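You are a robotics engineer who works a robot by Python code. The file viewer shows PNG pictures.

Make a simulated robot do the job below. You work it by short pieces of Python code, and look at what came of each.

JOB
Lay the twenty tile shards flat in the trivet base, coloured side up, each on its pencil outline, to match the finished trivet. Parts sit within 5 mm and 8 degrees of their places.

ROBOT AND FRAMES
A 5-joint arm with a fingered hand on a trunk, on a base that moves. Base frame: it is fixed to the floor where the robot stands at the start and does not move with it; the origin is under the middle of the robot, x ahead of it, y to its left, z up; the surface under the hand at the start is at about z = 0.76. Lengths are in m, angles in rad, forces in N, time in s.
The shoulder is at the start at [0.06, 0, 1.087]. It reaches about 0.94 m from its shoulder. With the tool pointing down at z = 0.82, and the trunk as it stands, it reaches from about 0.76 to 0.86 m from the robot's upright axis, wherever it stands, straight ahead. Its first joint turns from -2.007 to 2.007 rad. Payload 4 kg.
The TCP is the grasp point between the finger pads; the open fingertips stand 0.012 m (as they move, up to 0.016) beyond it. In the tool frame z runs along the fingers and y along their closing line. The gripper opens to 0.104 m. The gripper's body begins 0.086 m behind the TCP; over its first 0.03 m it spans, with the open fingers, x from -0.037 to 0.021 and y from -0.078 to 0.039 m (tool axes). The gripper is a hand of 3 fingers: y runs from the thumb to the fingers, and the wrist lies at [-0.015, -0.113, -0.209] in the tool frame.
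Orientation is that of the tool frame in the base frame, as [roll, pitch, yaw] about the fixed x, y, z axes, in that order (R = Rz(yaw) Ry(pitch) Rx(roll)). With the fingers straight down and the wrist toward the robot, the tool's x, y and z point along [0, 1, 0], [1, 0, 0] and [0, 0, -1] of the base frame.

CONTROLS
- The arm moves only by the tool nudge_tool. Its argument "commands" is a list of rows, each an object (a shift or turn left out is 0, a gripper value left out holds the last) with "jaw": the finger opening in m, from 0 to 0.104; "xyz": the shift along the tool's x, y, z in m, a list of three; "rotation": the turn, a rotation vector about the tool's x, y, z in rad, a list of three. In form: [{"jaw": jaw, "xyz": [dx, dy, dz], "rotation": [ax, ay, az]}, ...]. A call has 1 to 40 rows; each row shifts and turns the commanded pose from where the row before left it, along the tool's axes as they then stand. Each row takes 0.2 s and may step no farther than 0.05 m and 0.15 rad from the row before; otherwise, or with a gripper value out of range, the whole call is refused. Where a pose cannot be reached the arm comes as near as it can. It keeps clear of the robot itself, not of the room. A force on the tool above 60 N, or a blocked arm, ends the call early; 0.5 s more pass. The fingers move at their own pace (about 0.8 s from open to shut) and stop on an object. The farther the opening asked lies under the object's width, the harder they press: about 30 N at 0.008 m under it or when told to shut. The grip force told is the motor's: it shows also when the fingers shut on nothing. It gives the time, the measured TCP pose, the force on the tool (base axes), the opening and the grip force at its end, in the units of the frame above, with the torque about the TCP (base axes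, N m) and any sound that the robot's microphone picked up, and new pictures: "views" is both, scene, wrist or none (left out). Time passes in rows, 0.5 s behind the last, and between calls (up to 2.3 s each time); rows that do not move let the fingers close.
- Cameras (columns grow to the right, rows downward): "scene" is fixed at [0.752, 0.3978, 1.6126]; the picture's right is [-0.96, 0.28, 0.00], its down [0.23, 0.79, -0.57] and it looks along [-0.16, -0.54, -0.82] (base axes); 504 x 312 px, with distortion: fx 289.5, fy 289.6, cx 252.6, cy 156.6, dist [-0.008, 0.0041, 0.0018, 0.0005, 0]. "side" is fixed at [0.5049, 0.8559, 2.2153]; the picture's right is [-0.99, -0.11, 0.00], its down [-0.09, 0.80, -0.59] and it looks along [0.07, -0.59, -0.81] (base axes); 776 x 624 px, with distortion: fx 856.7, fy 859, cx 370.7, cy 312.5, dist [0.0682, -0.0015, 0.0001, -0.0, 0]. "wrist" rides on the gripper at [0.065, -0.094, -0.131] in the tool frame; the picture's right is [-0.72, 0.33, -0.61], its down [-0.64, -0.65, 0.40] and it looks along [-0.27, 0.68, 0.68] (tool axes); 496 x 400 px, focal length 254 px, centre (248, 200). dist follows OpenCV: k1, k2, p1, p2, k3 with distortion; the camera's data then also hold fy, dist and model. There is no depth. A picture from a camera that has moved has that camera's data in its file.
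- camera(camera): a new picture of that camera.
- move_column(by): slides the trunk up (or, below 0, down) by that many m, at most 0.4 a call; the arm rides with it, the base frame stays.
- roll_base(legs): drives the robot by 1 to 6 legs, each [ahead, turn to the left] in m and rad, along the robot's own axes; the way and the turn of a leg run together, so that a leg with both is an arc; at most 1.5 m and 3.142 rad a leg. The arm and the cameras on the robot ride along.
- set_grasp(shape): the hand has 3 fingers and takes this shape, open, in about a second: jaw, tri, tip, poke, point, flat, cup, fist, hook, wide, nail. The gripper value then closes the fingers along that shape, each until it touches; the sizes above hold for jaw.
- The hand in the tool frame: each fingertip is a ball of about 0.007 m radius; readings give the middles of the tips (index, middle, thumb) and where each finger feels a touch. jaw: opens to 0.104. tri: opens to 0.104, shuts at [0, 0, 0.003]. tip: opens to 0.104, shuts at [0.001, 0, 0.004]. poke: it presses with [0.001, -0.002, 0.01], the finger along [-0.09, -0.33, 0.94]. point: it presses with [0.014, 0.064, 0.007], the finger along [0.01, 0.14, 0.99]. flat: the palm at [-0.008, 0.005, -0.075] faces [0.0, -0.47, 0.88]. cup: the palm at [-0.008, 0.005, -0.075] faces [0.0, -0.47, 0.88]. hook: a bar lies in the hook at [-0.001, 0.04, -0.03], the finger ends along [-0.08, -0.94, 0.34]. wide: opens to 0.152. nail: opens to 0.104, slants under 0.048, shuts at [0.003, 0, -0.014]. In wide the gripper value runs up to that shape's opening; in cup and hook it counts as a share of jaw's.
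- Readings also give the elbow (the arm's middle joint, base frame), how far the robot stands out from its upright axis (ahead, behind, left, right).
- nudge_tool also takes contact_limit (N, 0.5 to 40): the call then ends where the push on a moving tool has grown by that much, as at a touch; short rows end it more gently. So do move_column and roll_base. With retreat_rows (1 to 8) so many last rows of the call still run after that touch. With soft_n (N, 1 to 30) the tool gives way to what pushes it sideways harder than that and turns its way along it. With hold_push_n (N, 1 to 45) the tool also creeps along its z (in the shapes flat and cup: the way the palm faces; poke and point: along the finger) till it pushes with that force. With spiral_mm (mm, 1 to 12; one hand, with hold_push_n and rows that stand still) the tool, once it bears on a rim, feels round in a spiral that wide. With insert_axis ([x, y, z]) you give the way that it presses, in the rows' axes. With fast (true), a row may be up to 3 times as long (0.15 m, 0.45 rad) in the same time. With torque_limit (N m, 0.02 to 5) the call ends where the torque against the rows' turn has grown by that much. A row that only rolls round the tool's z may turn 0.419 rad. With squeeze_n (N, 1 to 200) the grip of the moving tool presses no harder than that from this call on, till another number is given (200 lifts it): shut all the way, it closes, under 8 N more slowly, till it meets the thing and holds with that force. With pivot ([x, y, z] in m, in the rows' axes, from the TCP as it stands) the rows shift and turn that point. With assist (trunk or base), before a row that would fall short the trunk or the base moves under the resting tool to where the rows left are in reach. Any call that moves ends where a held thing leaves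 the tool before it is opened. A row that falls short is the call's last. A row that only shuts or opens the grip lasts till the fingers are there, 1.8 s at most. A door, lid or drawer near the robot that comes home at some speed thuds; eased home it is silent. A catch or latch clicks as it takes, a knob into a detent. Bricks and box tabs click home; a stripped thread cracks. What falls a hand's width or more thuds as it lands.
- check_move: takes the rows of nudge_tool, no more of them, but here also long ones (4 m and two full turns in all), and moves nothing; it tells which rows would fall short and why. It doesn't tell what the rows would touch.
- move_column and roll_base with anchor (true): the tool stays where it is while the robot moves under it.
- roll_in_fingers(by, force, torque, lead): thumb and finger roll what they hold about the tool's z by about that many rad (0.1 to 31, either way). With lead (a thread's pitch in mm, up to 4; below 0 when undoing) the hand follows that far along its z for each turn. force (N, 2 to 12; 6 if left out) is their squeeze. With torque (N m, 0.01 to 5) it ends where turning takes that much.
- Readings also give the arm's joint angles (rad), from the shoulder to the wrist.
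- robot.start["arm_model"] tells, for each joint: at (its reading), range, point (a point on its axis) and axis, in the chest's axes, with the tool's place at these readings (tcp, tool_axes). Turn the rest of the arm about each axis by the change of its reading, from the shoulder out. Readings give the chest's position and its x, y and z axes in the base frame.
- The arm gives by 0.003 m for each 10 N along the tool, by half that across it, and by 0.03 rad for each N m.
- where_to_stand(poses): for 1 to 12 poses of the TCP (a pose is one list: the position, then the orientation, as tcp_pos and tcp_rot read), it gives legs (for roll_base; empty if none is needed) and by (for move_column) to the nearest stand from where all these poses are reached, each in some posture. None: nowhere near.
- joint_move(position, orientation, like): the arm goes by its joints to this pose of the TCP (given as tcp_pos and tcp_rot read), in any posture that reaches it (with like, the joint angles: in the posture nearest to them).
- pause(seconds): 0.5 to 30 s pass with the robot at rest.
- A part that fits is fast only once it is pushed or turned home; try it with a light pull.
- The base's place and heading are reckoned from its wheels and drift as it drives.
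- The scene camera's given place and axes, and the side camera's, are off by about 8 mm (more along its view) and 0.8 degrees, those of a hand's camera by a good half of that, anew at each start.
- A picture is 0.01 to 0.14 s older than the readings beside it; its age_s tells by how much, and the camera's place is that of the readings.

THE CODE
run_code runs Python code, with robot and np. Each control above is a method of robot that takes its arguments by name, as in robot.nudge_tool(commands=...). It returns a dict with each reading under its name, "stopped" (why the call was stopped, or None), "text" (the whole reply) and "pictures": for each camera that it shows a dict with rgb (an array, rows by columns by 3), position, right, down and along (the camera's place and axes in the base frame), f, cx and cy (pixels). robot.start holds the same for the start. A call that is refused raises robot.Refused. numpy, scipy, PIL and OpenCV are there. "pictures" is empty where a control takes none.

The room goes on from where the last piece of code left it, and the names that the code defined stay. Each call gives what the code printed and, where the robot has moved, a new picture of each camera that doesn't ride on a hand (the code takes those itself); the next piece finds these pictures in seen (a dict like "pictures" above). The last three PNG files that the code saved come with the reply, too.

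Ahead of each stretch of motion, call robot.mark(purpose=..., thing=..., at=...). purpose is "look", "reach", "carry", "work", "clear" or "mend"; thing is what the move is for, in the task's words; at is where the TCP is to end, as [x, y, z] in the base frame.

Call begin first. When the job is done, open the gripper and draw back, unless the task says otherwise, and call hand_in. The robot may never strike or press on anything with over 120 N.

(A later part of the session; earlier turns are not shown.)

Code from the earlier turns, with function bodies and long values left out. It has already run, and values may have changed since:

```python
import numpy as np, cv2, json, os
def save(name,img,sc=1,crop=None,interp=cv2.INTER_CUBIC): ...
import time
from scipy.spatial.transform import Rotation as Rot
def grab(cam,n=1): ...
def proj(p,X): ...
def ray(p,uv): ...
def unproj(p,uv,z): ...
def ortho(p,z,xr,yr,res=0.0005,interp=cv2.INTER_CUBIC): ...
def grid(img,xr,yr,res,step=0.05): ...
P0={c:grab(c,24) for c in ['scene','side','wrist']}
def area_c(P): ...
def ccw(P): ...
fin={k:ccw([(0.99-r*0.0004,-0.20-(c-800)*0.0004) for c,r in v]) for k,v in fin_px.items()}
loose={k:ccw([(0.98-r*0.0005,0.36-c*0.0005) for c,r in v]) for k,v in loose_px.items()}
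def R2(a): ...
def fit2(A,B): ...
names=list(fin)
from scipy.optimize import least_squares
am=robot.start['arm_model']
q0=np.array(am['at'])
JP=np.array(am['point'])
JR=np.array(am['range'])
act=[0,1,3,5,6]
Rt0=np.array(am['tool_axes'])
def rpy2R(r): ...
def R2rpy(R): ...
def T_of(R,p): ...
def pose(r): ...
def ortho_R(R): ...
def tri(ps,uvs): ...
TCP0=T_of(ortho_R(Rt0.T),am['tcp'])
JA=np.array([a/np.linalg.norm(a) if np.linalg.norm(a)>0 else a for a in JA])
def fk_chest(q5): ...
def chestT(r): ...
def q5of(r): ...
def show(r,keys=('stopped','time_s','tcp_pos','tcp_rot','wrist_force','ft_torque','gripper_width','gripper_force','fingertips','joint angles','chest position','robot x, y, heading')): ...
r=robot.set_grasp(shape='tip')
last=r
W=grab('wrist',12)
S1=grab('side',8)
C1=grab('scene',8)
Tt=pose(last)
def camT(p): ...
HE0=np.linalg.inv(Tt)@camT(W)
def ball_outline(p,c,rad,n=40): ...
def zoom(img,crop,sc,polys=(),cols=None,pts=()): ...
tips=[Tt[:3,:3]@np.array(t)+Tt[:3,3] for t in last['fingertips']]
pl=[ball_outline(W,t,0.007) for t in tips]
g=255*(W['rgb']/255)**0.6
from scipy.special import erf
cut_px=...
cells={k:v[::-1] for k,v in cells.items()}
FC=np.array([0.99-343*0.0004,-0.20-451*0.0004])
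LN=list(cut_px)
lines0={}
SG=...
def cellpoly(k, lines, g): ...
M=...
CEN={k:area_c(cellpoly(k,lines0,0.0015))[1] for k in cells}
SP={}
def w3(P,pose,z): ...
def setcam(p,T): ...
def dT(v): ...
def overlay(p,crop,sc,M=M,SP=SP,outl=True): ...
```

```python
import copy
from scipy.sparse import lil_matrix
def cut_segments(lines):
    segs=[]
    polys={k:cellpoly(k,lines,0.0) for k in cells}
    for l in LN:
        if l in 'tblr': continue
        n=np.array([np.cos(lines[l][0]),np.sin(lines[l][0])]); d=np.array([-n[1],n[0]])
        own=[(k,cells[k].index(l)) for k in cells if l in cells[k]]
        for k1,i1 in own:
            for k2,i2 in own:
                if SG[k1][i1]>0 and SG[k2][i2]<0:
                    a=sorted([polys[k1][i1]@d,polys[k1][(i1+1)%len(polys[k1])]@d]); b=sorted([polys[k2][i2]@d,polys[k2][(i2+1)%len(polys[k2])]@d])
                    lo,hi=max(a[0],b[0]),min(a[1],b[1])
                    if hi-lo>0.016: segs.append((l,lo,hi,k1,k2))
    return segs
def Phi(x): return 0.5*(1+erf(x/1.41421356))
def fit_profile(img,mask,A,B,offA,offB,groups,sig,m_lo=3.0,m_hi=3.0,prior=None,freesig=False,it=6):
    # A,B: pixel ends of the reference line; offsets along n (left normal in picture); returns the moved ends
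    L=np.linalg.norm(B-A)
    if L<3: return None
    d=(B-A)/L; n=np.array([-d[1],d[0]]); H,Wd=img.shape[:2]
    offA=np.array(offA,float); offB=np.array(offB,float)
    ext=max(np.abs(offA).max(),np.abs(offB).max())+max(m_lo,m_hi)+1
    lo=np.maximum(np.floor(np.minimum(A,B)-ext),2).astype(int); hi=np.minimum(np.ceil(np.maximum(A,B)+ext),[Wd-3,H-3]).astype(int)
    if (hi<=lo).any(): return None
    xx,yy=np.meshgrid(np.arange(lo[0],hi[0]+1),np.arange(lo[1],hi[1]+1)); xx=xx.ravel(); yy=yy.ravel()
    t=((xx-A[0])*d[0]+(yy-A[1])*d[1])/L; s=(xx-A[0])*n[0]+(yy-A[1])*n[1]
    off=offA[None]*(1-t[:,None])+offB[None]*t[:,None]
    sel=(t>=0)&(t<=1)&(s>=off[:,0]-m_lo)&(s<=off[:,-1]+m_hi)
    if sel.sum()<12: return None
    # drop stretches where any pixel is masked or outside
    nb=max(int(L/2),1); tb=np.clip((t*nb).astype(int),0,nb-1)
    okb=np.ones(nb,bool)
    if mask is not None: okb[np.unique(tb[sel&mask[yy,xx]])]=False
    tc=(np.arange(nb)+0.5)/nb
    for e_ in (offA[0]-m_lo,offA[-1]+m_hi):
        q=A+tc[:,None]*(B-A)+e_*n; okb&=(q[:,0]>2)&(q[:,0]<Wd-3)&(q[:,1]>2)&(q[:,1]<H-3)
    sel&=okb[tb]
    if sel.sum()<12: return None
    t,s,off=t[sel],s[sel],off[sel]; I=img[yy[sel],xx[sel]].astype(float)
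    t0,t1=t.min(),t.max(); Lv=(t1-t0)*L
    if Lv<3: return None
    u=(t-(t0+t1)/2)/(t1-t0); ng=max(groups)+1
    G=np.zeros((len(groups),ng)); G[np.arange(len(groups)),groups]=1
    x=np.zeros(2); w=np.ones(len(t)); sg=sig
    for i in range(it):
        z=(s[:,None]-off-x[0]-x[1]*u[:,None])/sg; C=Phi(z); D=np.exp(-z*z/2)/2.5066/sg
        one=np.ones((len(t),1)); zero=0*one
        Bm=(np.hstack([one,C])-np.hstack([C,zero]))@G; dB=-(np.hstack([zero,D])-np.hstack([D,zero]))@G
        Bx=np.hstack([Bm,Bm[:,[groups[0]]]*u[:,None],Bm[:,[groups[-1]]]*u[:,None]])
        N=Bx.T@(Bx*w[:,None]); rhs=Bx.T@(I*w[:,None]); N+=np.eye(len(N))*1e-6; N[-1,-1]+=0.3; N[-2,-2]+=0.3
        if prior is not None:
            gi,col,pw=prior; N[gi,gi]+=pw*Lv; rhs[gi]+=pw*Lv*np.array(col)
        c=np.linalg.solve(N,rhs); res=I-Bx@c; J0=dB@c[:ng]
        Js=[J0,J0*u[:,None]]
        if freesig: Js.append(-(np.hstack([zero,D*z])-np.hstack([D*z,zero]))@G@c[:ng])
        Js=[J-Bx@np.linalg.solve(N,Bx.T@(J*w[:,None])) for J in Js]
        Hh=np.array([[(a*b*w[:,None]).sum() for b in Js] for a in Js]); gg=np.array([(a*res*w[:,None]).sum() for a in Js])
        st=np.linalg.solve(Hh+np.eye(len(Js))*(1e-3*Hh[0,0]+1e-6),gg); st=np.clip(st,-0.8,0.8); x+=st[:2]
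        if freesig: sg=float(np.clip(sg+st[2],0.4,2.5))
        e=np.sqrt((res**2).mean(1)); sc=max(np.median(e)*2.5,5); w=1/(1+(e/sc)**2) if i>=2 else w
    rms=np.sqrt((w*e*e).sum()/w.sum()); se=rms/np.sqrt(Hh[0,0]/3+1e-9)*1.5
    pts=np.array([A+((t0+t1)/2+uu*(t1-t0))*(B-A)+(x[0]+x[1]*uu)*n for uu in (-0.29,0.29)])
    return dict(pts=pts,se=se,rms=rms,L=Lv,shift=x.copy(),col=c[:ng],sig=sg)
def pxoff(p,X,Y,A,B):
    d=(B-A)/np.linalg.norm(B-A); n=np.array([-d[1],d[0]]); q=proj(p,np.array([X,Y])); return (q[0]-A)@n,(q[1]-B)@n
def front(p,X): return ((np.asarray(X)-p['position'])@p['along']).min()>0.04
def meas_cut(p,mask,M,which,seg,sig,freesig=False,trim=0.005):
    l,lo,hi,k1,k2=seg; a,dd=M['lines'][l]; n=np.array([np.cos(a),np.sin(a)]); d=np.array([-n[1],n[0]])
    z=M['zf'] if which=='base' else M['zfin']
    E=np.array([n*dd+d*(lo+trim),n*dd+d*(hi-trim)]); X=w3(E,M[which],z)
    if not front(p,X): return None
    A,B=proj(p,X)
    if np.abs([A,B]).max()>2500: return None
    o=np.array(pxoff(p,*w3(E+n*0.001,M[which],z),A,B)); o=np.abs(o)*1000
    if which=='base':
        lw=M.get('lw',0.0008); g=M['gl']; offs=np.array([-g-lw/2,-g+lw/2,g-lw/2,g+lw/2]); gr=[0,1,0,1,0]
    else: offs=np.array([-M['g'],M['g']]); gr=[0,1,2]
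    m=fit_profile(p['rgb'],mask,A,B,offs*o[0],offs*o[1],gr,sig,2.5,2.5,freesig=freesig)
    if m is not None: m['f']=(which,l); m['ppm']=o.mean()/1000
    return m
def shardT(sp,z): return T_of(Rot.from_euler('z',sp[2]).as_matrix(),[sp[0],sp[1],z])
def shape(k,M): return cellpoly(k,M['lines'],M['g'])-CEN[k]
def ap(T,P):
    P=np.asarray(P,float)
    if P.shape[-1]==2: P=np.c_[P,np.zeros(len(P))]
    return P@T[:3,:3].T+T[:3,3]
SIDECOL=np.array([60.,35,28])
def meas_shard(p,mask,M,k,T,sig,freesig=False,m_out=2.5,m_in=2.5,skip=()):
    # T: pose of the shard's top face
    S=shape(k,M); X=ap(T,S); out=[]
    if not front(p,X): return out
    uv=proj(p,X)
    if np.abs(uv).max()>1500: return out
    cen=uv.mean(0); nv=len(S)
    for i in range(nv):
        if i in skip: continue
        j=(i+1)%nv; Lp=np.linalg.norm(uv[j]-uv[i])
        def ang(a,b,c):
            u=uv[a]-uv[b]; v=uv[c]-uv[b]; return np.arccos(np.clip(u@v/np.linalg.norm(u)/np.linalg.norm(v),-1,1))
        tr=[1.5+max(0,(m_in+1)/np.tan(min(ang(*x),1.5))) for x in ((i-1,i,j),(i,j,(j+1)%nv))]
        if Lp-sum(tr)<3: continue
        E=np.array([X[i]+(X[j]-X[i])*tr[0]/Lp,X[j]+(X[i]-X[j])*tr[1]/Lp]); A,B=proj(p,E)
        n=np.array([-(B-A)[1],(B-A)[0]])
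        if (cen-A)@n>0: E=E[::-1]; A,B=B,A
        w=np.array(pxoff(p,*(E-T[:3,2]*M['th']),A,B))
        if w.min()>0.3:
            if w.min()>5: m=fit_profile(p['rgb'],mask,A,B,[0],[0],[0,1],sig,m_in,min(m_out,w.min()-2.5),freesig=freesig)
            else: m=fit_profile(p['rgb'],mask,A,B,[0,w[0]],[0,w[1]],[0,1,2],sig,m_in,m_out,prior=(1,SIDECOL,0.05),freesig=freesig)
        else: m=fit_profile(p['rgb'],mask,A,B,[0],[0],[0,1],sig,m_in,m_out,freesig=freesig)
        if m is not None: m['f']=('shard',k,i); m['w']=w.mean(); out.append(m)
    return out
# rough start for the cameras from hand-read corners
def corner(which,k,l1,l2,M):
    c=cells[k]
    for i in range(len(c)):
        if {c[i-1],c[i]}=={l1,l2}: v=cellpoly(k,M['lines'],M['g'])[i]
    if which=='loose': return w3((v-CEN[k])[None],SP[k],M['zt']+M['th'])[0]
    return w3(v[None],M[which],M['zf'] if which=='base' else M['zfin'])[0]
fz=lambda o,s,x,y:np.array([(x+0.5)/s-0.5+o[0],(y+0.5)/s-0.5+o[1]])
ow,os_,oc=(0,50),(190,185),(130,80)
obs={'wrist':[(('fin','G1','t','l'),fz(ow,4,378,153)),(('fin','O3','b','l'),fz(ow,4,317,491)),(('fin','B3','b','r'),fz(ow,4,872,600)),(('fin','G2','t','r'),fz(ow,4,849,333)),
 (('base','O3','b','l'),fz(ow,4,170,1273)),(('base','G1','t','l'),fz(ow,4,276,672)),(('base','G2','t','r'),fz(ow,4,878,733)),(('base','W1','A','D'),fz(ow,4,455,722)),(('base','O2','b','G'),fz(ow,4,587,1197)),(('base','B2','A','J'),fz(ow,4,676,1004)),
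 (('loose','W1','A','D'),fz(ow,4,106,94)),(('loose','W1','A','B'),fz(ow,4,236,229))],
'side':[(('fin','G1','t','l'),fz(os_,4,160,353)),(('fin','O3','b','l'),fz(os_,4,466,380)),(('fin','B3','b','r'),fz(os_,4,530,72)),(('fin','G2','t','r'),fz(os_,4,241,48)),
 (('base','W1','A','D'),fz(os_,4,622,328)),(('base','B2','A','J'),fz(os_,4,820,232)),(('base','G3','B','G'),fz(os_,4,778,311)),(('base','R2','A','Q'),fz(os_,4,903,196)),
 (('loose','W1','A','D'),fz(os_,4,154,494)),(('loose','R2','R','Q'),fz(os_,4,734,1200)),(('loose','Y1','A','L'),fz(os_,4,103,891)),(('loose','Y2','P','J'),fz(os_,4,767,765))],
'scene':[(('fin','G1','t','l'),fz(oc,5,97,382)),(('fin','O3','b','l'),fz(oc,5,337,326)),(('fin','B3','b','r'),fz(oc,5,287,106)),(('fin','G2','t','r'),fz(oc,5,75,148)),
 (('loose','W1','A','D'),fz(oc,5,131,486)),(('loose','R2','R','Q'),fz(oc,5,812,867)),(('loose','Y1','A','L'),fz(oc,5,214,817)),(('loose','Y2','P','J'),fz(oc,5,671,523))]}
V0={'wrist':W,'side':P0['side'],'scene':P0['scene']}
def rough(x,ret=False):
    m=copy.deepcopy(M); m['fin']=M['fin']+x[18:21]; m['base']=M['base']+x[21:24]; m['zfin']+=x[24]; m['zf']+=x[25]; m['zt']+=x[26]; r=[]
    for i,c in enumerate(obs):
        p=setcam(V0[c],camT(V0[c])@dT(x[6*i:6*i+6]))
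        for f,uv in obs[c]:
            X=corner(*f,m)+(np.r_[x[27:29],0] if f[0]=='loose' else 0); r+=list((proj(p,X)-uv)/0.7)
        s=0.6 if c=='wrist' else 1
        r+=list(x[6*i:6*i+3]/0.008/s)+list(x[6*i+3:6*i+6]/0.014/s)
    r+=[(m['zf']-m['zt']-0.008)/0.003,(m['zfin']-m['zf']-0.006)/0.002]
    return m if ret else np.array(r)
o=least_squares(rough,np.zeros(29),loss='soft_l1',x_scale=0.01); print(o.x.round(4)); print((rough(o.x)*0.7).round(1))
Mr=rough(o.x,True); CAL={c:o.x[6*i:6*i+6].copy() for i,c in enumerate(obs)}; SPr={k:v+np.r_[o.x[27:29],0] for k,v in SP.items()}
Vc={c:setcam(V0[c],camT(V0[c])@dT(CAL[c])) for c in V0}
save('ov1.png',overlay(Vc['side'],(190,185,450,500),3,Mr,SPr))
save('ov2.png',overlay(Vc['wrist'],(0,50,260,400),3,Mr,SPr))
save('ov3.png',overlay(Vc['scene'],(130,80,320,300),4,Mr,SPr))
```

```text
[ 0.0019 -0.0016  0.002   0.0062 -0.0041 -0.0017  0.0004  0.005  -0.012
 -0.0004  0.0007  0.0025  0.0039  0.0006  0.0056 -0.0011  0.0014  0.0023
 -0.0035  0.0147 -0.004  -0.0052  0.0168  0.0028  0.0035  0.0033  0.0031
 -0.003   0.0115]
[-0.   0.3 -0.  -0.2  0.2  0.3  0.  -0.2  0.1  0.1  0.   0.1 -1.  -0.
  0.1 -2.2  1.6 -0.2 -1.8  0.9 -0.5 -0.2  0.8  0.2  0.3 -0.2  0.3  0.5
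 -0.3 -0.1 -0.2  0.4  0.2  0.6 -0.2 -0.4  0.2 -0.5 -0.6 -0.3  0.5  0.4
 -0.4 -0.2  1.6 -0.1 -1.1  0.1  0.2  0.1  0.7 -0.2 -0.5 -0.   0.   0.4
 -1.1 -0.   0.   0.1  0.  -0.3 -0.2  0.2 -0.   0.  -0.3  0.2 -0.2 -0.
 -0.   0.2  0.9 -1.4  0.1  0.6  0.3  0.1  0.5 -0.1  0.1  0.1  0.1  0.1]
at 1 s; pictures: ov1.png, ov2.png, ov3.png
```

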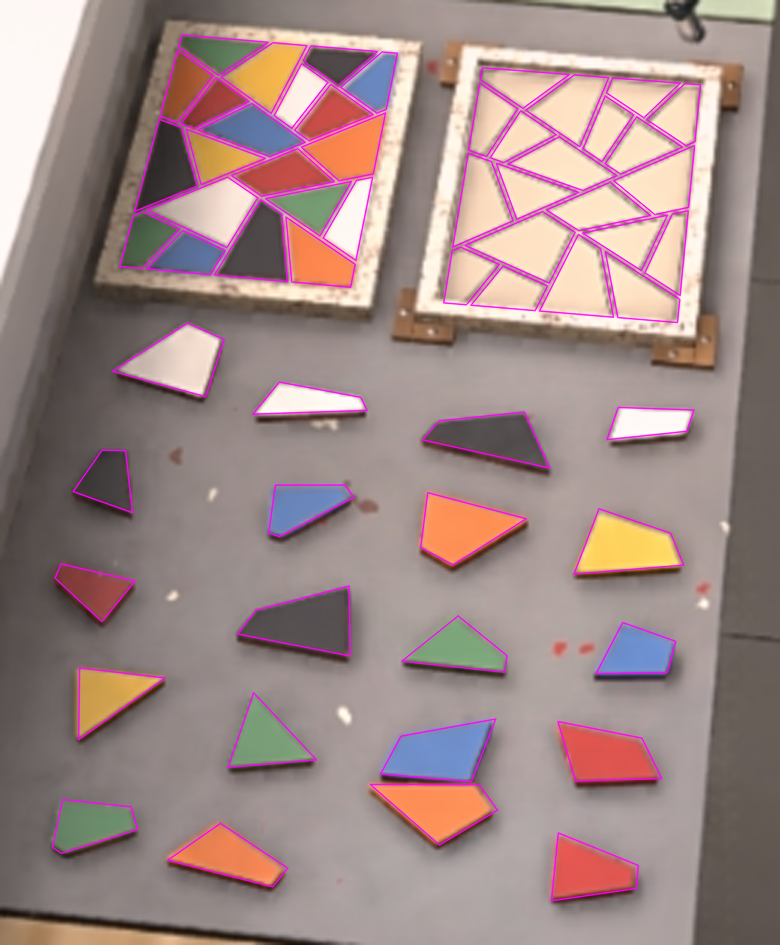

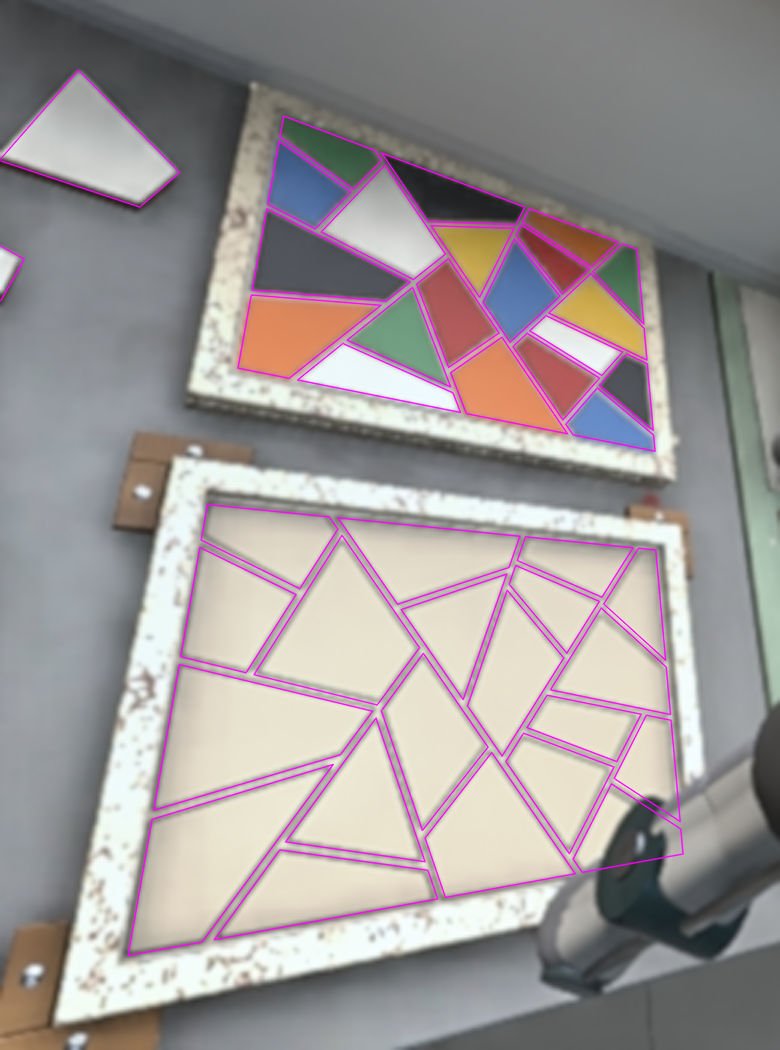

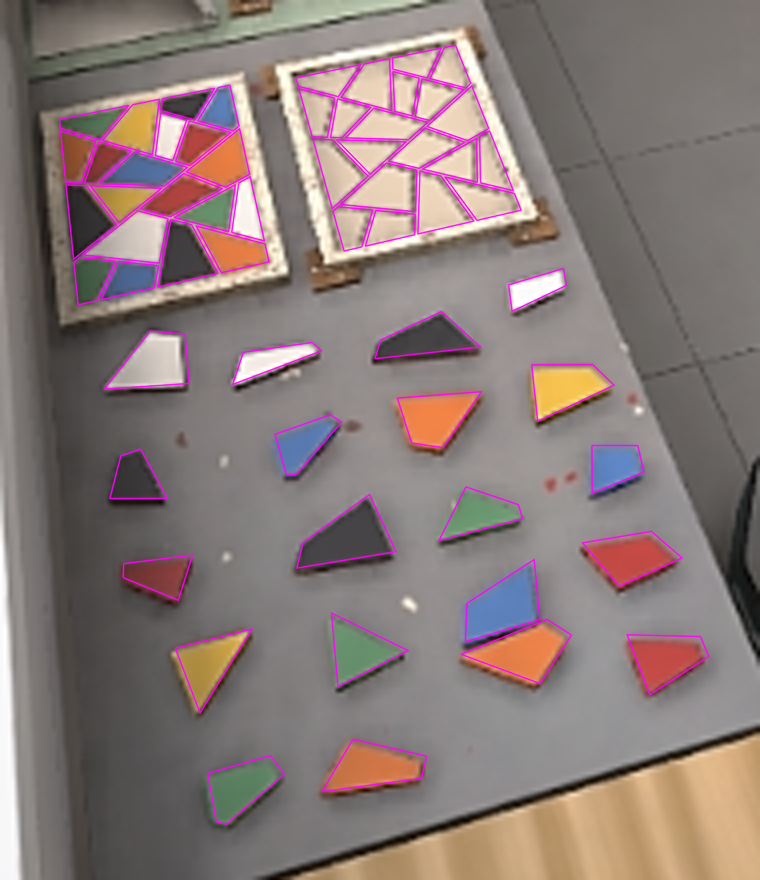

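```python
CUTS=[l for l in LN if l not in 'tblr']
PAR={'wrist':CAL['wrist'].copy(),'side':CAL['side'].copy(),'scene':CAL['scene'].copy(),
     'cuts':np.array([lines0[l] for l in CUTS]).ravel(),'hw':np.array([0.0852,0.116]),'g':np.array([0.0015]),'z':np.array([Mr['zt'],0.006,Mr['zf'],Mr['zfin']]),
     'base':Mr['base'].copy(),'fin':Mr['fin'].copy()}
for k in names: PAR['s:'+k+':0']=SPr[k].copy()
EXTRA={'gl':0.0015,'lw':0.0008}
def model(P):
    L={l:P['cuts'][2*i:2*i+2] for i,l in enumerate(CUTS)}
    for l,sgn,h in (('t',1,0),('b',-1,0),('l',1,1),('r',-1,1)):
        a=lines0[l][0]; n=np.array([np.cos(a),np.sin(a)]); L[l]=np.array([a,n[h]*sgn*P['hw'][h]])
    return dict(lines=L,g=P['g'][0],zt=P['z'][0],th=P['z'][1],zf=P['z'][2],zfin=P['z'][3],base=P['base'],fin=P['fin'],**EXTRA)
def standT(P,s): return np.eye(4) if s==0 else shardT(P['st:%d'%s],0)
def viewT(P,v):
    T=v['T0']@dT(P[v['cam']])
    if v['cam']=='wrist':
        T=standT(P,v['stand'])@T
        if 'v:%d'%v['id'] in P: T=T@dT(P['v:%d'%v['id']])
    return T
def viewp(v,P=None): return setcam(v['p'],viewT(PAR if P is None else P,v))
VIEWS=[]
def addview(cam,p,inst,mask=None,stand=0,r=None,placed=()):
    v=dict(id=len(VIEWS),cam=cam,p=p,T0=camT(p),inst=dict(inst),mask=mask,stand=stand,r=r,ms=[],placed=set(placed)); VIEWS.append(v)
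    if cam=='wrist': PAR['v:%d'%v['id']]=np.zeros(6)
    return v
SIG={'wrist':0.9,'side':0.7,'scene':0.55}
def instT(P,k,i,m):
    s=P['s:%s:%d'%(k,i)]
    return shardT(s,(m['zf'] if i>=100 else m['zt'])+m['th'])
def measure(v,freesig=False):
    m=model(PAR); p=viewp(v); out=[]; sig=SIG[v['cam']]
    for seg in cut_segments(m['lines']):
        for which in ('base','fin'):
            if which=='base' and (v['cam']=='scene' or seg[3] in v['placed'] or seg[4] in v['placed']): continue
            e=meas_cut(p,v['mask'],m,which,seg,sig,freesig)
            if e is not None and e['ppm']>(330 if which=='base' else 280): out.append(e)
    for k,i in v['inst'].items():
        for e in meas_shard(p,v['mask'],m,k,instT(PAR,k,i,m),sig,freesig,skip=v.get('skip',{}).get(k,())):
            e['f']=e['f']+(i,); out.append(e)
    pc=setcam(p,np.eye(4))
    out=[e for e in out if np.abs(e['shift'][0])<2.5 and abs(e['shift'][1])<3.5 and e['se']<0.5]
    for e in out: e['rays']=ray(pc,e['pts']); e['sd']=np.hypot(e['se']*1.4,0.07+0.5/e['L'])
    v['ms']=out
def featlines(P,m,feats):
    out=np.zeros((len(feats),2,3)); cache={}
    for n_,f in enumerate(feats):
        if f[0]=='shard':
            key=(f[1],f[3])
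            if key not in cache:
                if f[1] not in cache: cache[f[1]]=shape(f[1],m)
                cache[key]=w3(cache[f[1]],P['s:%s:%d'%key],(m['zf'] if f[3]>=100 else m['zt'])+m['th'])
            X=cache[key]; out[n_,0]=X[f[2]]; out[n_,1]=X[(f[2]+1)%len(X)]
        else:
            a,dd=m['lines'][f[1]]; ps=m[f[0]]; c,s=np.cos(a+ps[2]),np.sin(a+ps[2]); z=m['zf'] if f[0]=='base' else m['zfin']
            out[n_]=[[ps[0]+c*dd,ps[1]+s*dd,z],[ps[0]+c*dd-s*0.05,ps[1]+s*dd+c*0.05,z]]
    return out
VSD=np.array([0.0003]*3+[0.001]*3)
HOOKS=[]
def priors(P):
    r=[]
    for c in ('wrist','side','scene'):
        s=0.6 if c=='wrist' else 1
        r+=list(P[c][:3]/np.array([0.006,0.006,0.012])/s)+list(P[c][3:]/0.01/s)
    for k in P:
        if k[:2]=='v:': r+=list(P[k]/VSD)
    z=P['z']; r+=[(z[2]-z[0]-0.008)/0.003,(z[3]-z[2]-z[1])/0.002,(z[1]-0.006)/0.002]
    for h in HOOKS: r+=list(h(P))
    return np.array(r)
def bundle(views,keys=None,iters=4,verbose=True):
    ms=[(vi,e) for vi,v in enumerate(views) for e in v['ms']]
    feats=sorted({e['f'] for _,e in ms}); fi={f:i for i,f in enumerate(feats)}
    VI=np.array([vi for vi,_ in ms]); FI=np.array([fi[e['f']] for _,e in ms]); RY=np.array([e['rays'] for _,e in ms]); SD=np.array([e['sd'] for _,e in ms])
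    FO=np.array([v['p']['f'] for v in views])[VI]
    if keys is None:
        keys=['wrist','side','scene','cuts','hw','g','z','base','fin']+sorted({'s:%s:%d'%(f[1],f[3]) for f in feats if f[0]=='shard'})+['v:%d'%v['id'] for v in views if v['cam']=='wrist']+sorted({'st:%d'%v['stand'] for v in views if v['stand']>0})
    def res(FL,Ts):
        X=FL[FI]-Ts[VI,None,:3,3]; X=np.einsum('nkj,nji->nki',X,Ts[VI,:3,:3]); N=np.cross(X[:,0],X[:,1]); N/=np.linalg.norm(N[:,:2],axis=1)[:,None]
        return (np.einsum('nkj,nj->nk',RY,N)*FO[:,None]/SD[:,None]).ravel()
    for it in range(iters):
        FL=featlines(PAR,model(PAR),feats); Ts=np.array([viewT(PAR,v) for v in views]); r0=res(FL,Ts); p0=priors(PAR); J=[]; Jp=[]
        for k in keys:
            for j in range(len(PAR[k])):
                PAR[k][j]+=1e-6
                if k in('wrist','side','scene') or k[:2]=='v:' or k[:3]=='st:':
                    T2=Ts.copy()
                    for vi,v in enumerate(views):
                        if k in(v['cam'],'v:%d'%v['id'],'st:%d'%v['stand']): T2[vi]=viewT(PAR,v)
                    r1=res(FL,T2)
                elif k[:2]=='s:':
                    ii=[i for i,f in enumerate(feats) if f[0]=='shard' and 's:%s:%d'%(f[1],f[3])==k]; F2=FL.copy(); F2[ii]=featlines(PAR,model(PAR),[feats[i] for i in ii]); r1=res(F2,Ts)
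                else: r1=res(featlines(PAR,model(PAR),feats),Ts)
                J.append((r1-r0)/1e-6); Jp.append((priors(PAR)-p0)/1e-6); PAR[k][j]-=1e-6
        J=np.array(J).T; Jp=np.array(Jp).T; dx=np.zeros(J.shape[1])
        damp=np.concatenate([np.array([1/0.01,1/0.01,1/0.2]) if k[:2]=='s:' else np.full(len(PAR[k]),1/0.1) for k in keys])**2
        for inner in range(5):
            rr=r0+J@dx; w=1/(1+(rr/(2.0 if inner or it else 8))**2)
            Hh=J.T@(J*w[:,None])+Jp.T@Jp+np.diag(damp); dx=-np.linalg.solve(Hh,J.T@(w*r0)+Jp.T@p0)
        o=0
        for k in keys: PAR[k]+=dx[o:o+len(PAR[k])]; o+=len(PAR[k])
    r0=res(featlines(PAR,model(PAR),feats),np.array([viewT(PAR,v) for v in views])).reshape(-1,2)
    for (vi,e),rr in zip(ms,r0): e['res']=rr*e['sd']
    sd=np.sqrt(np.diag(np.linalg.inv(Hh))); o=0; SDs={}
    for k in keys: SDs[k]=sd[o:o+len(PAR[k])]; o+=len(PAR[k])
    if verbose:
        for v in views:
            print(v['id'],v['cam'],end=': ')
            for t in ('base','fin','shard'):
                a=np.array([e['res'] for e in v['ms'] if e['f'][0]==t])
                if len(a): print('%s n%d mad %.2f'%(t,len(a),1.48*np.median(np.abs(a))),end='  ')
            print((PAR['v:%d'%v['id']]*1e3).round(1) if v['cam']=='wrist' else '')
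        for k in ('wrist','side','scene','hw','g','z','base','fin'):
            if k in SDs: print(k,(PAR[k]*1e3).round(2),'+-',(SDs[k]*1e3).round(2))
    return SDs
INST={k:0 for k in names}
mk=np.zeros((400,496),np.uint8); cv2.fillPoly(mk,[np.array([(172,400),(174,345),(205,310),(245,290),(262,250),(250,195),(330,130),(496,130),(496,400)])],1)
addview('wrist',W,INST,mk>0,0,last)
for c in ('side','scene'): addview(c,P0[c],INST)['skip']={'B2':[cells['B2'].index('J')],'O3':[cells['O3'].index('F')]}
t0=time.time()
for rep in range(3):
    for v in VIEWS: measure(v)
    bundle(VIEWS,iters=2,verbose=rep==2)
print(time.time()-t0)
for v in VIEWS:
    ms=v['ms']; measure(v,True); print(v['cam'],[ (t,np.median([e['sig'] for e in v['ms'] if e['f'][0]==t]).round(2)) for t in ('fin','shard')]); v['ms']=ms
```

```text
0 wrist: shard n5 mad 0.04  [ 0.  -0.   0.   0.1 -0.1 -0.1]
1 side: shard n71 mad 0.03  
2 scene: shard n62 mad 0.07  
wrist [ 0.19 -1.56  3.77  1.86 -4.05 -2.55] +- [2.87 2.77 4.15 4.69 4.86 4.87]
side [-2.63  4.69 -6.14 -0.42  3.96  5.54] +- [4.41 4.24 8.45 2.56 2.77 3.74]
scene [ 4.49 -5.95 10.42 -5.52  4.72  5.97] +- [2.98 3.34 4.74 3.25 3.19 3.89]
hw [ 83.82 115.69] +- [0.98 1.4 ]
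g [1.27] +- [0.21]
z [766.95   6.   774.95 780.95] +- [6.17 2.   6.85 6.85]
base [ 615.55 -363.6     2.78] +- [100. 100. 100.]
fin [ 849.26 -365.72   -4.01] +- [100. 100. 100.]
4.612160682678223
numpy/_core/fromnumeric.py:3860: RuntimeWarning: Mean of empty slice.
  return _methods._mean(a, axis=axis, dtype=dtype,
numpy/_core/_methods.py:144: RuntimeWarning: invalid value encountered in scalar divide
  ret = ret.dtype.type(ret / rcount)
wrist [('fin', np.float64(nan)), ('shard', np.float64(0.83))]
side [('fin', np.float64(nan)), ('shard', np.float64(0.74))]
scene [('fin', np.float64(nan)), ('shard', np.float64(0.47))]
at 1 s; pictures: none, as the robot has not moved
```

```python
_mc=meas_cut
def meas_cut(*a,**k):
    m=_mc(*a,**k)
    if m is not None: m['ppm']*=1000
    return m
PAR['cuts']=np.array([lines0[l] for l in CUTS]).ravel()
for c in CAL: PAR[c]=CAL[c].copy()
PAR['hw']=np.array([0.0852,0.116]); PAR['g'][:]=0.0015
for k in names: PAR['s:'+k+':0']=SPr[k].copy()
PAR['z']=np.array([Mr['zt'],0.006,Mr['zf'],Mr['zfin']])
SIG={'wrist':0.85,'side':0.72,'scene':0.5}
for rep in range(4):
    for v in VIEWS: measure(v)
    bundle(VIEWS,iters=2,verbose=rep==3)
def curSP(): return {k:PAR['s:%s:%d'%(k,i)] for k,i in INST.items() if i<100}
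M=model(PAR)
save('ov2.png',overlay(viewp(VIEWS[0]),(0,50,260,400),4,M,curSP()))
# pencil line spacing
v=VIEWS[0]; p=viewp(v)
for gl in (0.0012,0.0014,0.0016,0.0018,0.002):
    m=dict(M); m['gl']=gl
    es=[meas_cut(p,v['mask'],m,'base',s,0.85) for s in cut_segments(M['lines'])]
    print(gl,np.mean([e['rms'] for e in es if e is not None and e['ppm']>700]))
for g in (0.001,0.0012,0.0014,0.0016,0.0018,0.002):
    m=dict(M); m['g']=g
    es=[meas_cut(p,v['mask'],m,'fin',s,0.85) for s in cut_segments(M['lines'])]
    print('grout',g,np.mean([e['rms'] for e in es if e is not None and e['ppm']>450]))
```

```text
0 wrist: base n32 mad 0.04  fin n33 mad 0.18  shard n4 mad 0.09  [-0.  -0.   0.   0.   0.  -0.1]
1 side: base n33 mad 0.05  fin n33 mad 0.13  shard n71 mad 0.06  
2 scene: fin n2 mad 0.09  shard n62 mad 0.08  
wrist [-1.47 -1.57  2.81  0.61  0.92 -4.16] +- [2.5  2.62 3.72 2.54 2.49 2.82]
side [-1.52  1.65 -8.93 -2.43  3.33  3.74] +- [3.67 3.09 8.25 1.38 2.29 3.15]
scene [ 3.91 -5.98 10.55 -6.09  4.86  3.92] +- [2.7  2.94 4.52 2.13 2.73 3.33]
hw [ 85.31 115.53] +- [0.52 0.71]
g [1.42] +- [0.03]
z [763.91   6.68 772.6  780.26] +- [5.23 1.3  5.08 5.07]
base [ 613.49 -362.95   -8.02] +- [2.39 2.94 3.92]
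fin [ 844.57 -364.81   -9.18] +- [2.64 2.98 3.94]
0.0012 7.325465930610284
0.0014 3.8910908170094123
0.0016 3.806063464024096
0.0018 6.6607531720929
0.002 10.635828369587422
grout 0.001 4.548656681067329
grout 0.0012 4.244766636481521
grout 0.0014 3.977238358183192
grout 0.0016 3.7586299338798654
grout 0.0018 3.6330479079274287
grout 0.002 3.5995242903176745
at 1 s; pictures: ov2.png
```

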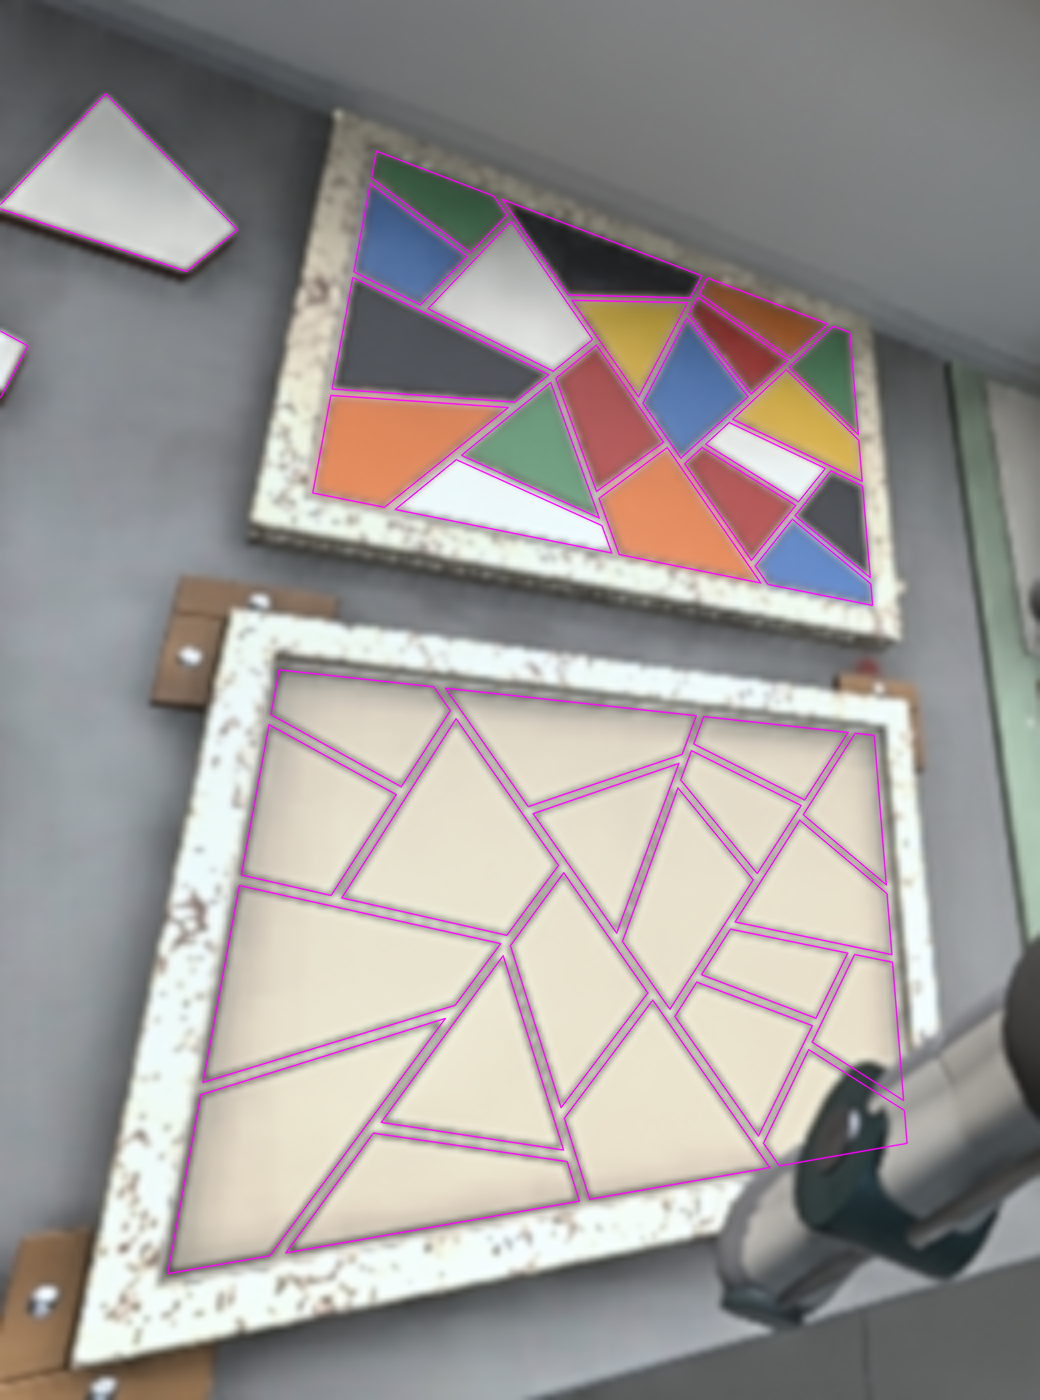

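```python
ps=setcam(S1,camT(S1)@dT(PAR['side'])); pc=setcam(C1,camT(C1)@dT(PAR['scene'])); pw=viewp(VIEWS[0])
ims=[zoom(ps['rgb'],(360,145,440,205),10,[ball_outline(ps,t,0.007) for t in tips]),zoom(pc['rgb'],(212,36,266,76),15,[ball_outline(pc,t,0.007) for t in tips])]
save('h1.png',np.hstack(ims))
pl=[ball_outline(pw,t,0.007) for t in tips]
g=255*(W['rgb']/255)**0.6
save('tips.png',np.hstack([zoom(g,(165,300,265,400),8,pl),zoom(g,(240,160,340,260),8,pl)]))
```

```text
at 1 s; pictures: h1.png, tips.png
```

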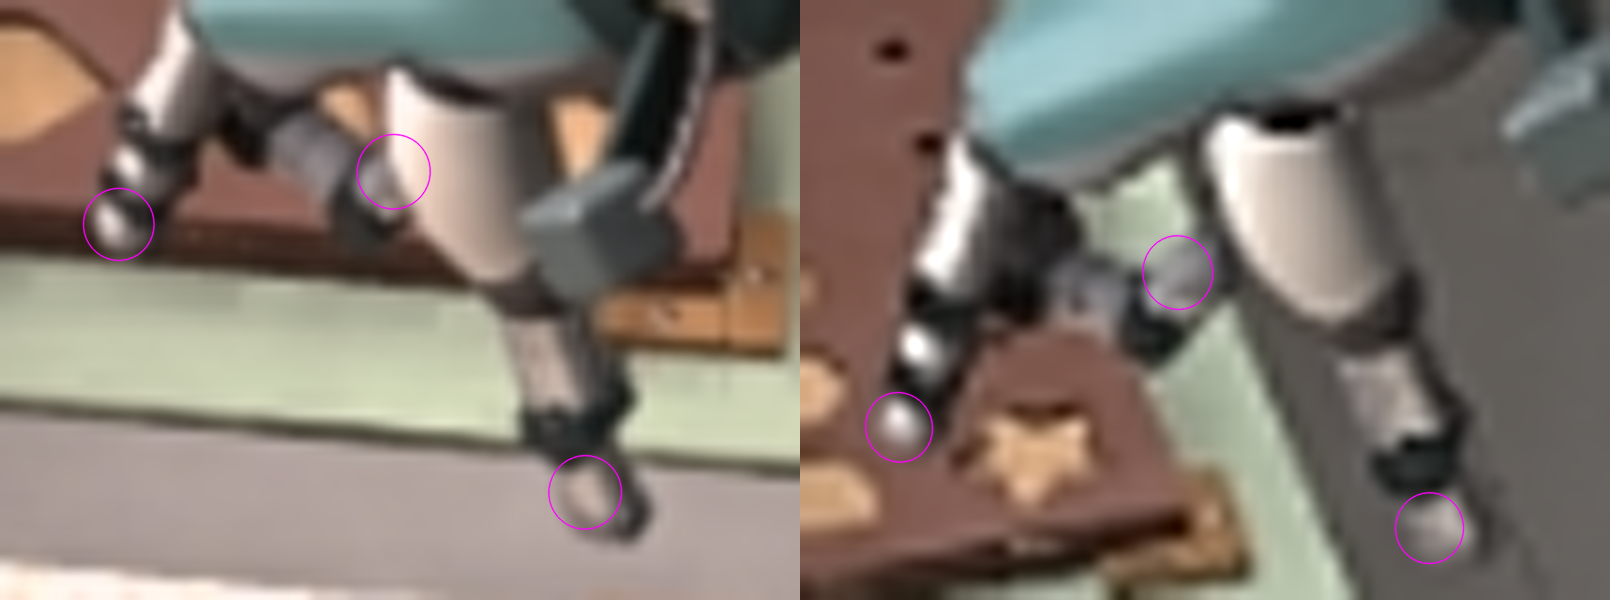

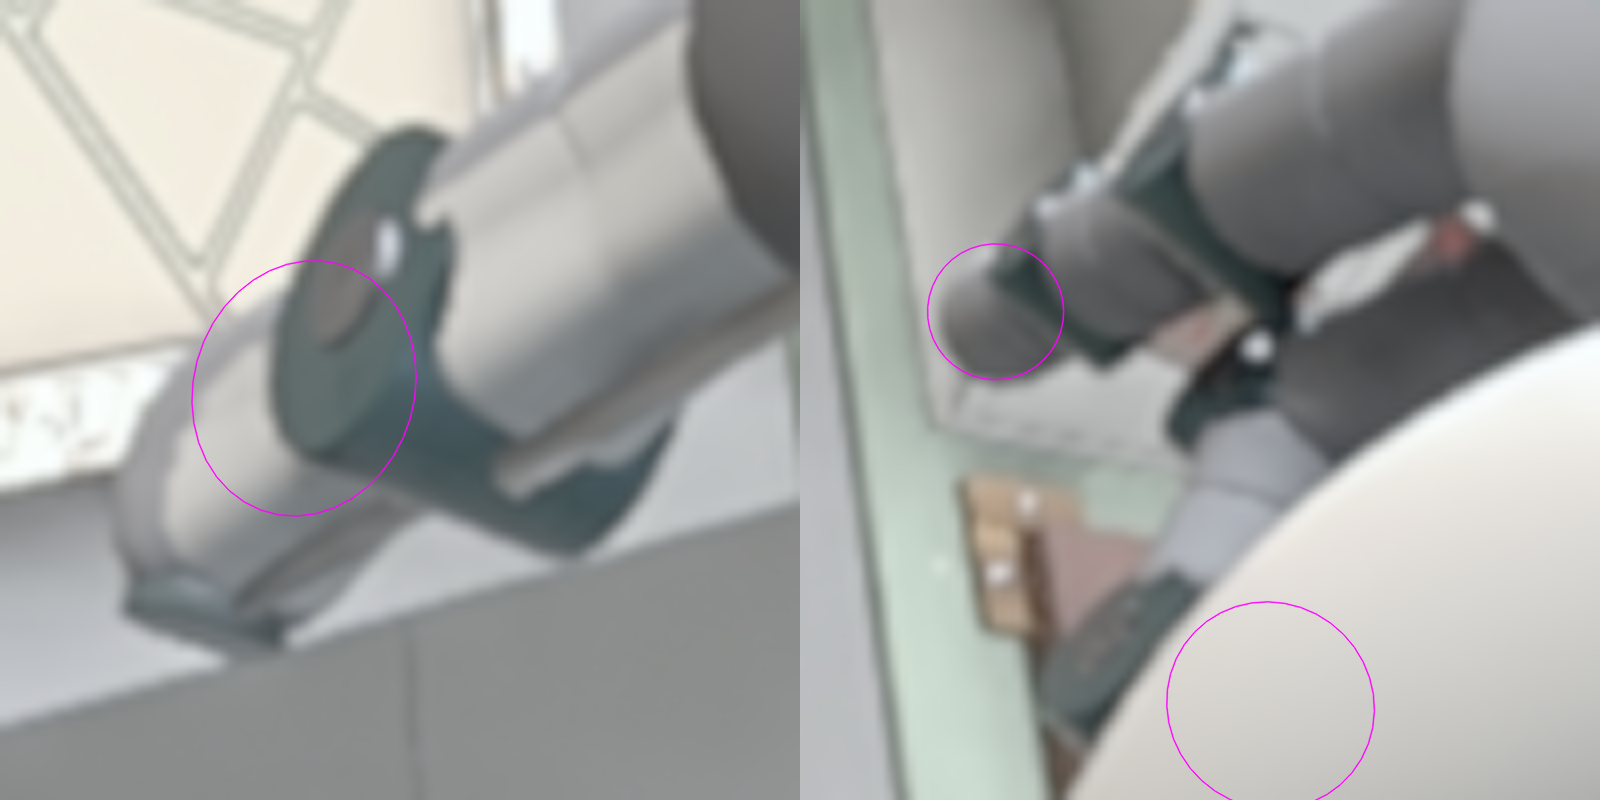

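```python
L1=np.hypot(np.hypot(*(JP[3]-JP[1])[:2]),(JP[3]-JP[1])[2]); L2=np.linalg.norm(JP[5]-JP[3])
c1=np.arctan2(np.hypot(*(JP[3]-JP[1])[:2]),(JP[3]-JP[1])[2])-q0[1]; c2=np.arctan2(np.hypot(*(JP[5]-JP[3])[:2]),(JP[5]-JP[3])[2])-q0[1]-q0[3]
WOFF=-(TCP0[:3,:3].T@(JP[5]-TCP0[:3,3])); PS0=q0[1]+q0[3]+q0[5]
def Rz(a): c,s=np.cos(a),np.sin(a); return np.array([[c,-s,0],[s,c,0],[0,0,1.]])
def Ry(a): c,s=np.cos(a),np.sin(a); return np.array([[c,0,s],[0,1,0],[-s,0,c]])
def Rx(a): c,s=np.cos(a),np.sin(a); return np.array([[1,0,0],[0,c,-s],[0,s,c]])
RC=Rz(-q0[6])@Ry(-PS0)@Rz(q0[0])@TCP0[:3,:3]
def Rloc(ps,roll): return Ry(ps)@Rz(roll)@RC
def ik(chest,p,ps,roll):
    pl=chest[:3,:3].T@(np.asarray(p)-chest[:3,3])-JP[1]; Rl=Rloc(ps,roll); o=Rl@WOFF
    rr=np.hypot(pl[0],pl[1]); az=np.arctan2(pl[1],pl[0])-np.arcsin(o[1]/rr)
    u=np.sqrt(rr*rr-o[1]**2)-o[0]; w=pl[2]-o[2]; D=np.hypot(u,w)
    cb=(D*D-L1*L1-L2*L2)/(2*L1*L2); b=np.arccos(np.clip(cb,-1,1))
    a1=np.arctan2(u,w)-np.arctan2(L2*np.sin(b),L1+L2*np.cos(b)); q2=a1-c1; q4=b+c1-c2
    q=np.array([-az,q2,q4,ps-q2-q4,roll]); ok=cb<0.995 and (q>JR[act,0]+0.01).all() and (q<JR[act,1]-0.01).all()
    return q,T_of(chest[:3,:3]@Rz(az)@Rl,p),ok
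qq=np.array([-0.3,0.9,1.2,0.2,0.7]); Tq=fk_chest(qq); q_,T_,ok=ik(np.eye(4),Tq[:3,3],qq[1:4].sum(),qq[4]); print(q_,np.abs(T_-Tq).max(),ok)
def wrap(a): return (a+np.pi)%(2*np.pi)-np.pi
def solve_head(chest,p,h,beta=0.0,flip=0):
    # tool y gets heading h and dips by beta (fingers lower than thumb)
    def f(x):
        y=ik(chest,p,*x)[1][:3,1]; return [wrap(np.arctan2(y[1],y[0])-h),-y[2]-np.sin(beta)]
    o=least_squares(f,[PS0,0.0] if not flip else [2*np.pi-PS0,flip*3.0],bounds=([1.4,-1.7],[3.1,1.7]) if not flip else ([3.15,-4.5],[4.8,4.5])); return o.x,np.abs(o.fun).max()
CH=T_of(Rz(-0.78),[0.139,-0.137,1.0873])
for psi in (-50,-45,-40,-30,-20,0,20,30,40,45,50):
    p=np.array([0.65,-0.18,0.775]); x,e=solve_head(CH,p,np.radians(psi)); q,T,ok=ik(CH,p,*x)
    print(psi,x.round(2),round(e,4),ok,'tilt %.0f'%np.degrees(np.arcsin(T[2,0])),'cam h %.3f wrist h %.3f'%(ap(T,[[0.065,-0.094,-0.131]])[0,2]-0.765,ap(T,[-WOFF])[0,2]-0.765),q.round(2))
def pinch(S,h,s,r=0.007):
    # balls close along heading h, line offset s to the left of the centroid; returns ball places, edge numbers, obliquities, distance to corners
    d=np.array([np.cos(h),np.sin(h)]); n=np.array([-d[1],d[0]]); E=np.roll(S,-1,0)-S; Ln=np.linalg.norm(E,axis=1); U=E/Ln[:,None]; N=np.c_[U[:,1],-U[:,0]]
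    out=[]
    for sg in (1,-1):
        den=N@d*sg; num=(N*S).sum(1)+r-s*(N@n); tt=np.where(den>1e-6,num/np.maximum(den,1e-6),9); i=tt.argmin()
        b=s*n+sg*tt[i]*d; c=b-r*N[i]; a=(c-S[i])@U[i]; out.append((sg*tt[i],i,c,min(a,Ln[i]-a)))
    l=out[0][2]-out[1][2]; w=np.linalg.norm(l); l/=w
    ob=[np.arctan2(np.cross(np.r_[l,0]*sg,np.r_[N[o[1]],0])[2],sg*l@N[o[1]]) for sg,o in zip((1,-1),out)]
    return dict(mid=s*n+d*(out[0][0]+out[1][0])/2,w=out[0][0]-out[1][0]-2*r,ob=np.array(ob),corner=min(out[0][3],out[1][3]),edges=(out[0][1],out[1][1]),off=np.cross(np.r_[l,0],np.r_[out[0][2],0])[2],s=s,h=h)
def gcost(g): return np.degrees(np.abs(g['ob']).max())+max(0,0.006-g['corner'])*6000+max(0,abs(g['off'])-0.004)*1000+max(0,g['w']-0.06)*600
def best_pinch(S,h): return min((pinch(S,h,s) for s in np.arange(-0.016,0.0161,0.001)),key=gcost)
M=model(PAR)
def target(k,M): return np.r_[w3(CEN[k][None],M['base'],0)[0,:2],M['base'][2]]
sh=ap(CH,[JP[1]])[0]
print('psi0      '+' '.join('%3d'%a for a in range(-50,51,10)))
for k in names:
    sp=PAR['s:%s:0'%k]; tg=target(k,M); azp=np.arctan2(*(sp[:2]-sh[:2])[::-1]); azt=np.arctan2(*(tg[:2]-sh[:2])[::-1])
    S=shape(k,M)@R2(sp[2]).T
    gs=[best_pinch(S,azp+np.radians(a)) for a in range(-50,51,10)]
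    print(k,'rest %4.0f'%np.degrees(wrap(tg[2]-sp[2]-azt+azp)),' '.join('%3.0f'%gcost(g) for g in gs),'| w',' '.join('%2.0f'%(g['w']*1e3) for g in gs))
```

```text
[-0.29998714  0.89994209  1.20024337  0.19981454  0.7       ] 6.568198745199316e-05 True
-50 [2.12 1.09] 0.0 True tilt 49 cam h 0.145 wrist h 0.135 [-0.7   0.95  2.38 -1.21  1.09]
-45 [2.23 0.94] 0.0 True tilt 40 cam h 0.152 wrist h 0.161 [-0.7   0.85  2.38 -1.    0.94]
-40 [2.31 0.81] 0.0 True tilt 33 cam h 0.155 wrist h 0.178 [-0.7   0.8   2.36 -0.84  0.81]
-30 [2.41 0.58] 0.0 True tilt 22 cam h 0.156 wrist h 0.199 [-0.71  0.74  2.31 -0.64  0.58]
-20 [2.46 0.37] 0.0 True tilt 13 cam h 0.152 wrist h 0.211 [-0.72  0.71  2.28 -0.52  0.37]
0 [ 2.5  -0.04] 0.0 True tilt -1 cam h 0.139 wrist h 0.220 [-0.75  0.7   2.24 -0.44 -0.04]
20 [ 2.45 -0.44] 0.0 True tilt -16 cam h 0.118 wrist h 0.215 [-0.78  0.7   2.26 -0.52 -0.44]
30 [ 2.38 -0.65] 0.0 True tilt -25 cam h 0.102 wrist h 0.207 [-0.8   0.72  2.3  -0.63 -0.65]
40 [ 2.27 -0.88] 0.0 True tilt -36 cam h 0.078 wrist h 0.188 [-0.82  0.76  2.35 -0.84 -0.88]
45 [ 2.19 -1.01] 0.0 True tilt -44 cam h 0.060 wrist h 0.172 [-0.82  0.81  2.37 -1.   -1.01]
50 [ 2.06 -1.15] 0.0 True tilt -54 cam h 0.035 wrist h 0.146 [-0.83  0.91  2.39 -1.23 -1.15]
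psi0      -50 -40 -30 -20 -10   0  10  20  30  40  50
G1 rest  -78  44  56  43  20  16  57  43  51  42  34  32 | w 41 42 48 48 49 50 48 28 40 36 33
B1 rest   32  16  12  25  37  60  51  65  57  46  33  20 | w 40 41 43 46 33 43 30 45 41 37 35
W1 rest    5  55  40  27  25  37  49  62  59  48  47  31 | w 54 53 53 52 54 60 62 59 59 51 59
K1 rest  -57  64  70  52  64  41  43  70  60  49  37  35 | w 57 51 59 59 75 73 70 59 54 44 38
Y1 rest  156  45  32  37  49  61  74  62  49  39  52  67 | w 36 40 40 44 49 49 49 49 48 46 41
B2 rest -161  19   9  21  34  49  61  54  66  55  45  33 | w 54 54 56 60 68 59 55 60 52 44 40
R1 rest  119  41  20  10  47  50  40  58  55  43  29  15 | w 50 49 49 51 42 34 28 34 31 28 27
O1 rest  -24  32  69  58  60  70  60  50  37  23  14  29 | w 62 69 56 42 49 41 34 30 28 27 29
G2 rest -125  35  30  45  49  53  70  64  53  41  28  22 | w 52 55 61 52 48 42 46 39 35 32 32
Y2 rest  116  50  62  38  25  23  39  48  55  61  50  38 | w 57 56 60 60 60 65 54 51 55 49 44
W2 rest  -81  48  47  55  45   6  18  30  74  62  57  63 | w 22 26 34 49 49 50 54 43 40 28 40
K2 rest  118  75  56  44  32  18  30  43  54  38  33  46 | w 37 43 39 36 35 35 35 32 35 38 37
R2 rest  -52  10   5  28  52  39  44  62  49  36  22  24 | w 50 49 51 43 41 36 38 36 34 33 33
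B3 rest   96  52  42  31  44  56  46  24  29  60  49  52 | w 34 33 35 43 47 52 53 57 44 38 50
O2 rest   90  41  29  33  45  57  72  57  46  41  29  16 | w 53 54 55 58 59 61 59 51 58 53 50
R3 rest  -94  62  39  27  15   5  49  38  39  40  27  14 | w 65 57 52 49 48 49 39 34 38 36 35
G3 rest  109  59  70  57  45  32  35  48  63  51  38  30 | w 44 45 45 42 38 39 37 36 37 40 39
W3 rest  102  42  50  60  69  63  31  61  63  62  69  60 | w 25 31 39 57 62 66 71 49 32 43 35
O3 rest    9  72  59  58  45  34  22  14  42  34  22  35 | w 57 59 46 58 52 47 45 45 39 38 36
K3 rest  -66  39  48  27  29  43  62  57  46  42  61  50 | w 54 59 69 65 68 71 59 60 51 46 50
at 1 s; pictures: none, as the robot has not moved
```

```python
robot.mark(purpose='reach',thing='tile shards',at=[0.5867,-0.3329,1.0193])
r=robot.roll_base(legs=[[0,-0.78],[0.195,0]],anchor=True); last=r
print(r['text'])
W2=grab('wrist',8); save('w1.png',W2['rgb'],2)
```

```text
time_s: 3.8
tcp_pos: [0.5869, -0.3324, 1.0196]
tcp_rot: [-3.141, -0.017, 0.982]
wrist_force: [0.1, -0.4, 0.0]
ft_torque: [0.03, -0.01, -0.02]
gripper_width: 0.0983
gripper_force: 0.1
shape: tip
fingertips: [[0.0009, 0.058, 0.0024], [-0.0098, -0.0046, -0.0472], [0.0005, -0.0598, 0.0021]]
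joint angles: [0.363, 0.445, 0.0, 1.66, 0.0, 0.393, 0.024]
elbow: [0.2111, -0.1067, 1.379]
trunk travel left (down, up): [-0.6, 0.39]
robot x, y, heading: [-0.0059, 0.0032, -0.208]
stands out: [0.708, 0.286, 0.326, 0.326]
chest position: [0.0001, 0.0003, 1.0873]
chest axes: [[0.9787, -0.2054, -0.0001], [0.2054, 0.9787, 0.0], [0.0001, 0.0, 1.0]]
cut short: leg 1
wrist noise 4.214729629042807
at 4 s; pictures: scene, side, w1.png
```

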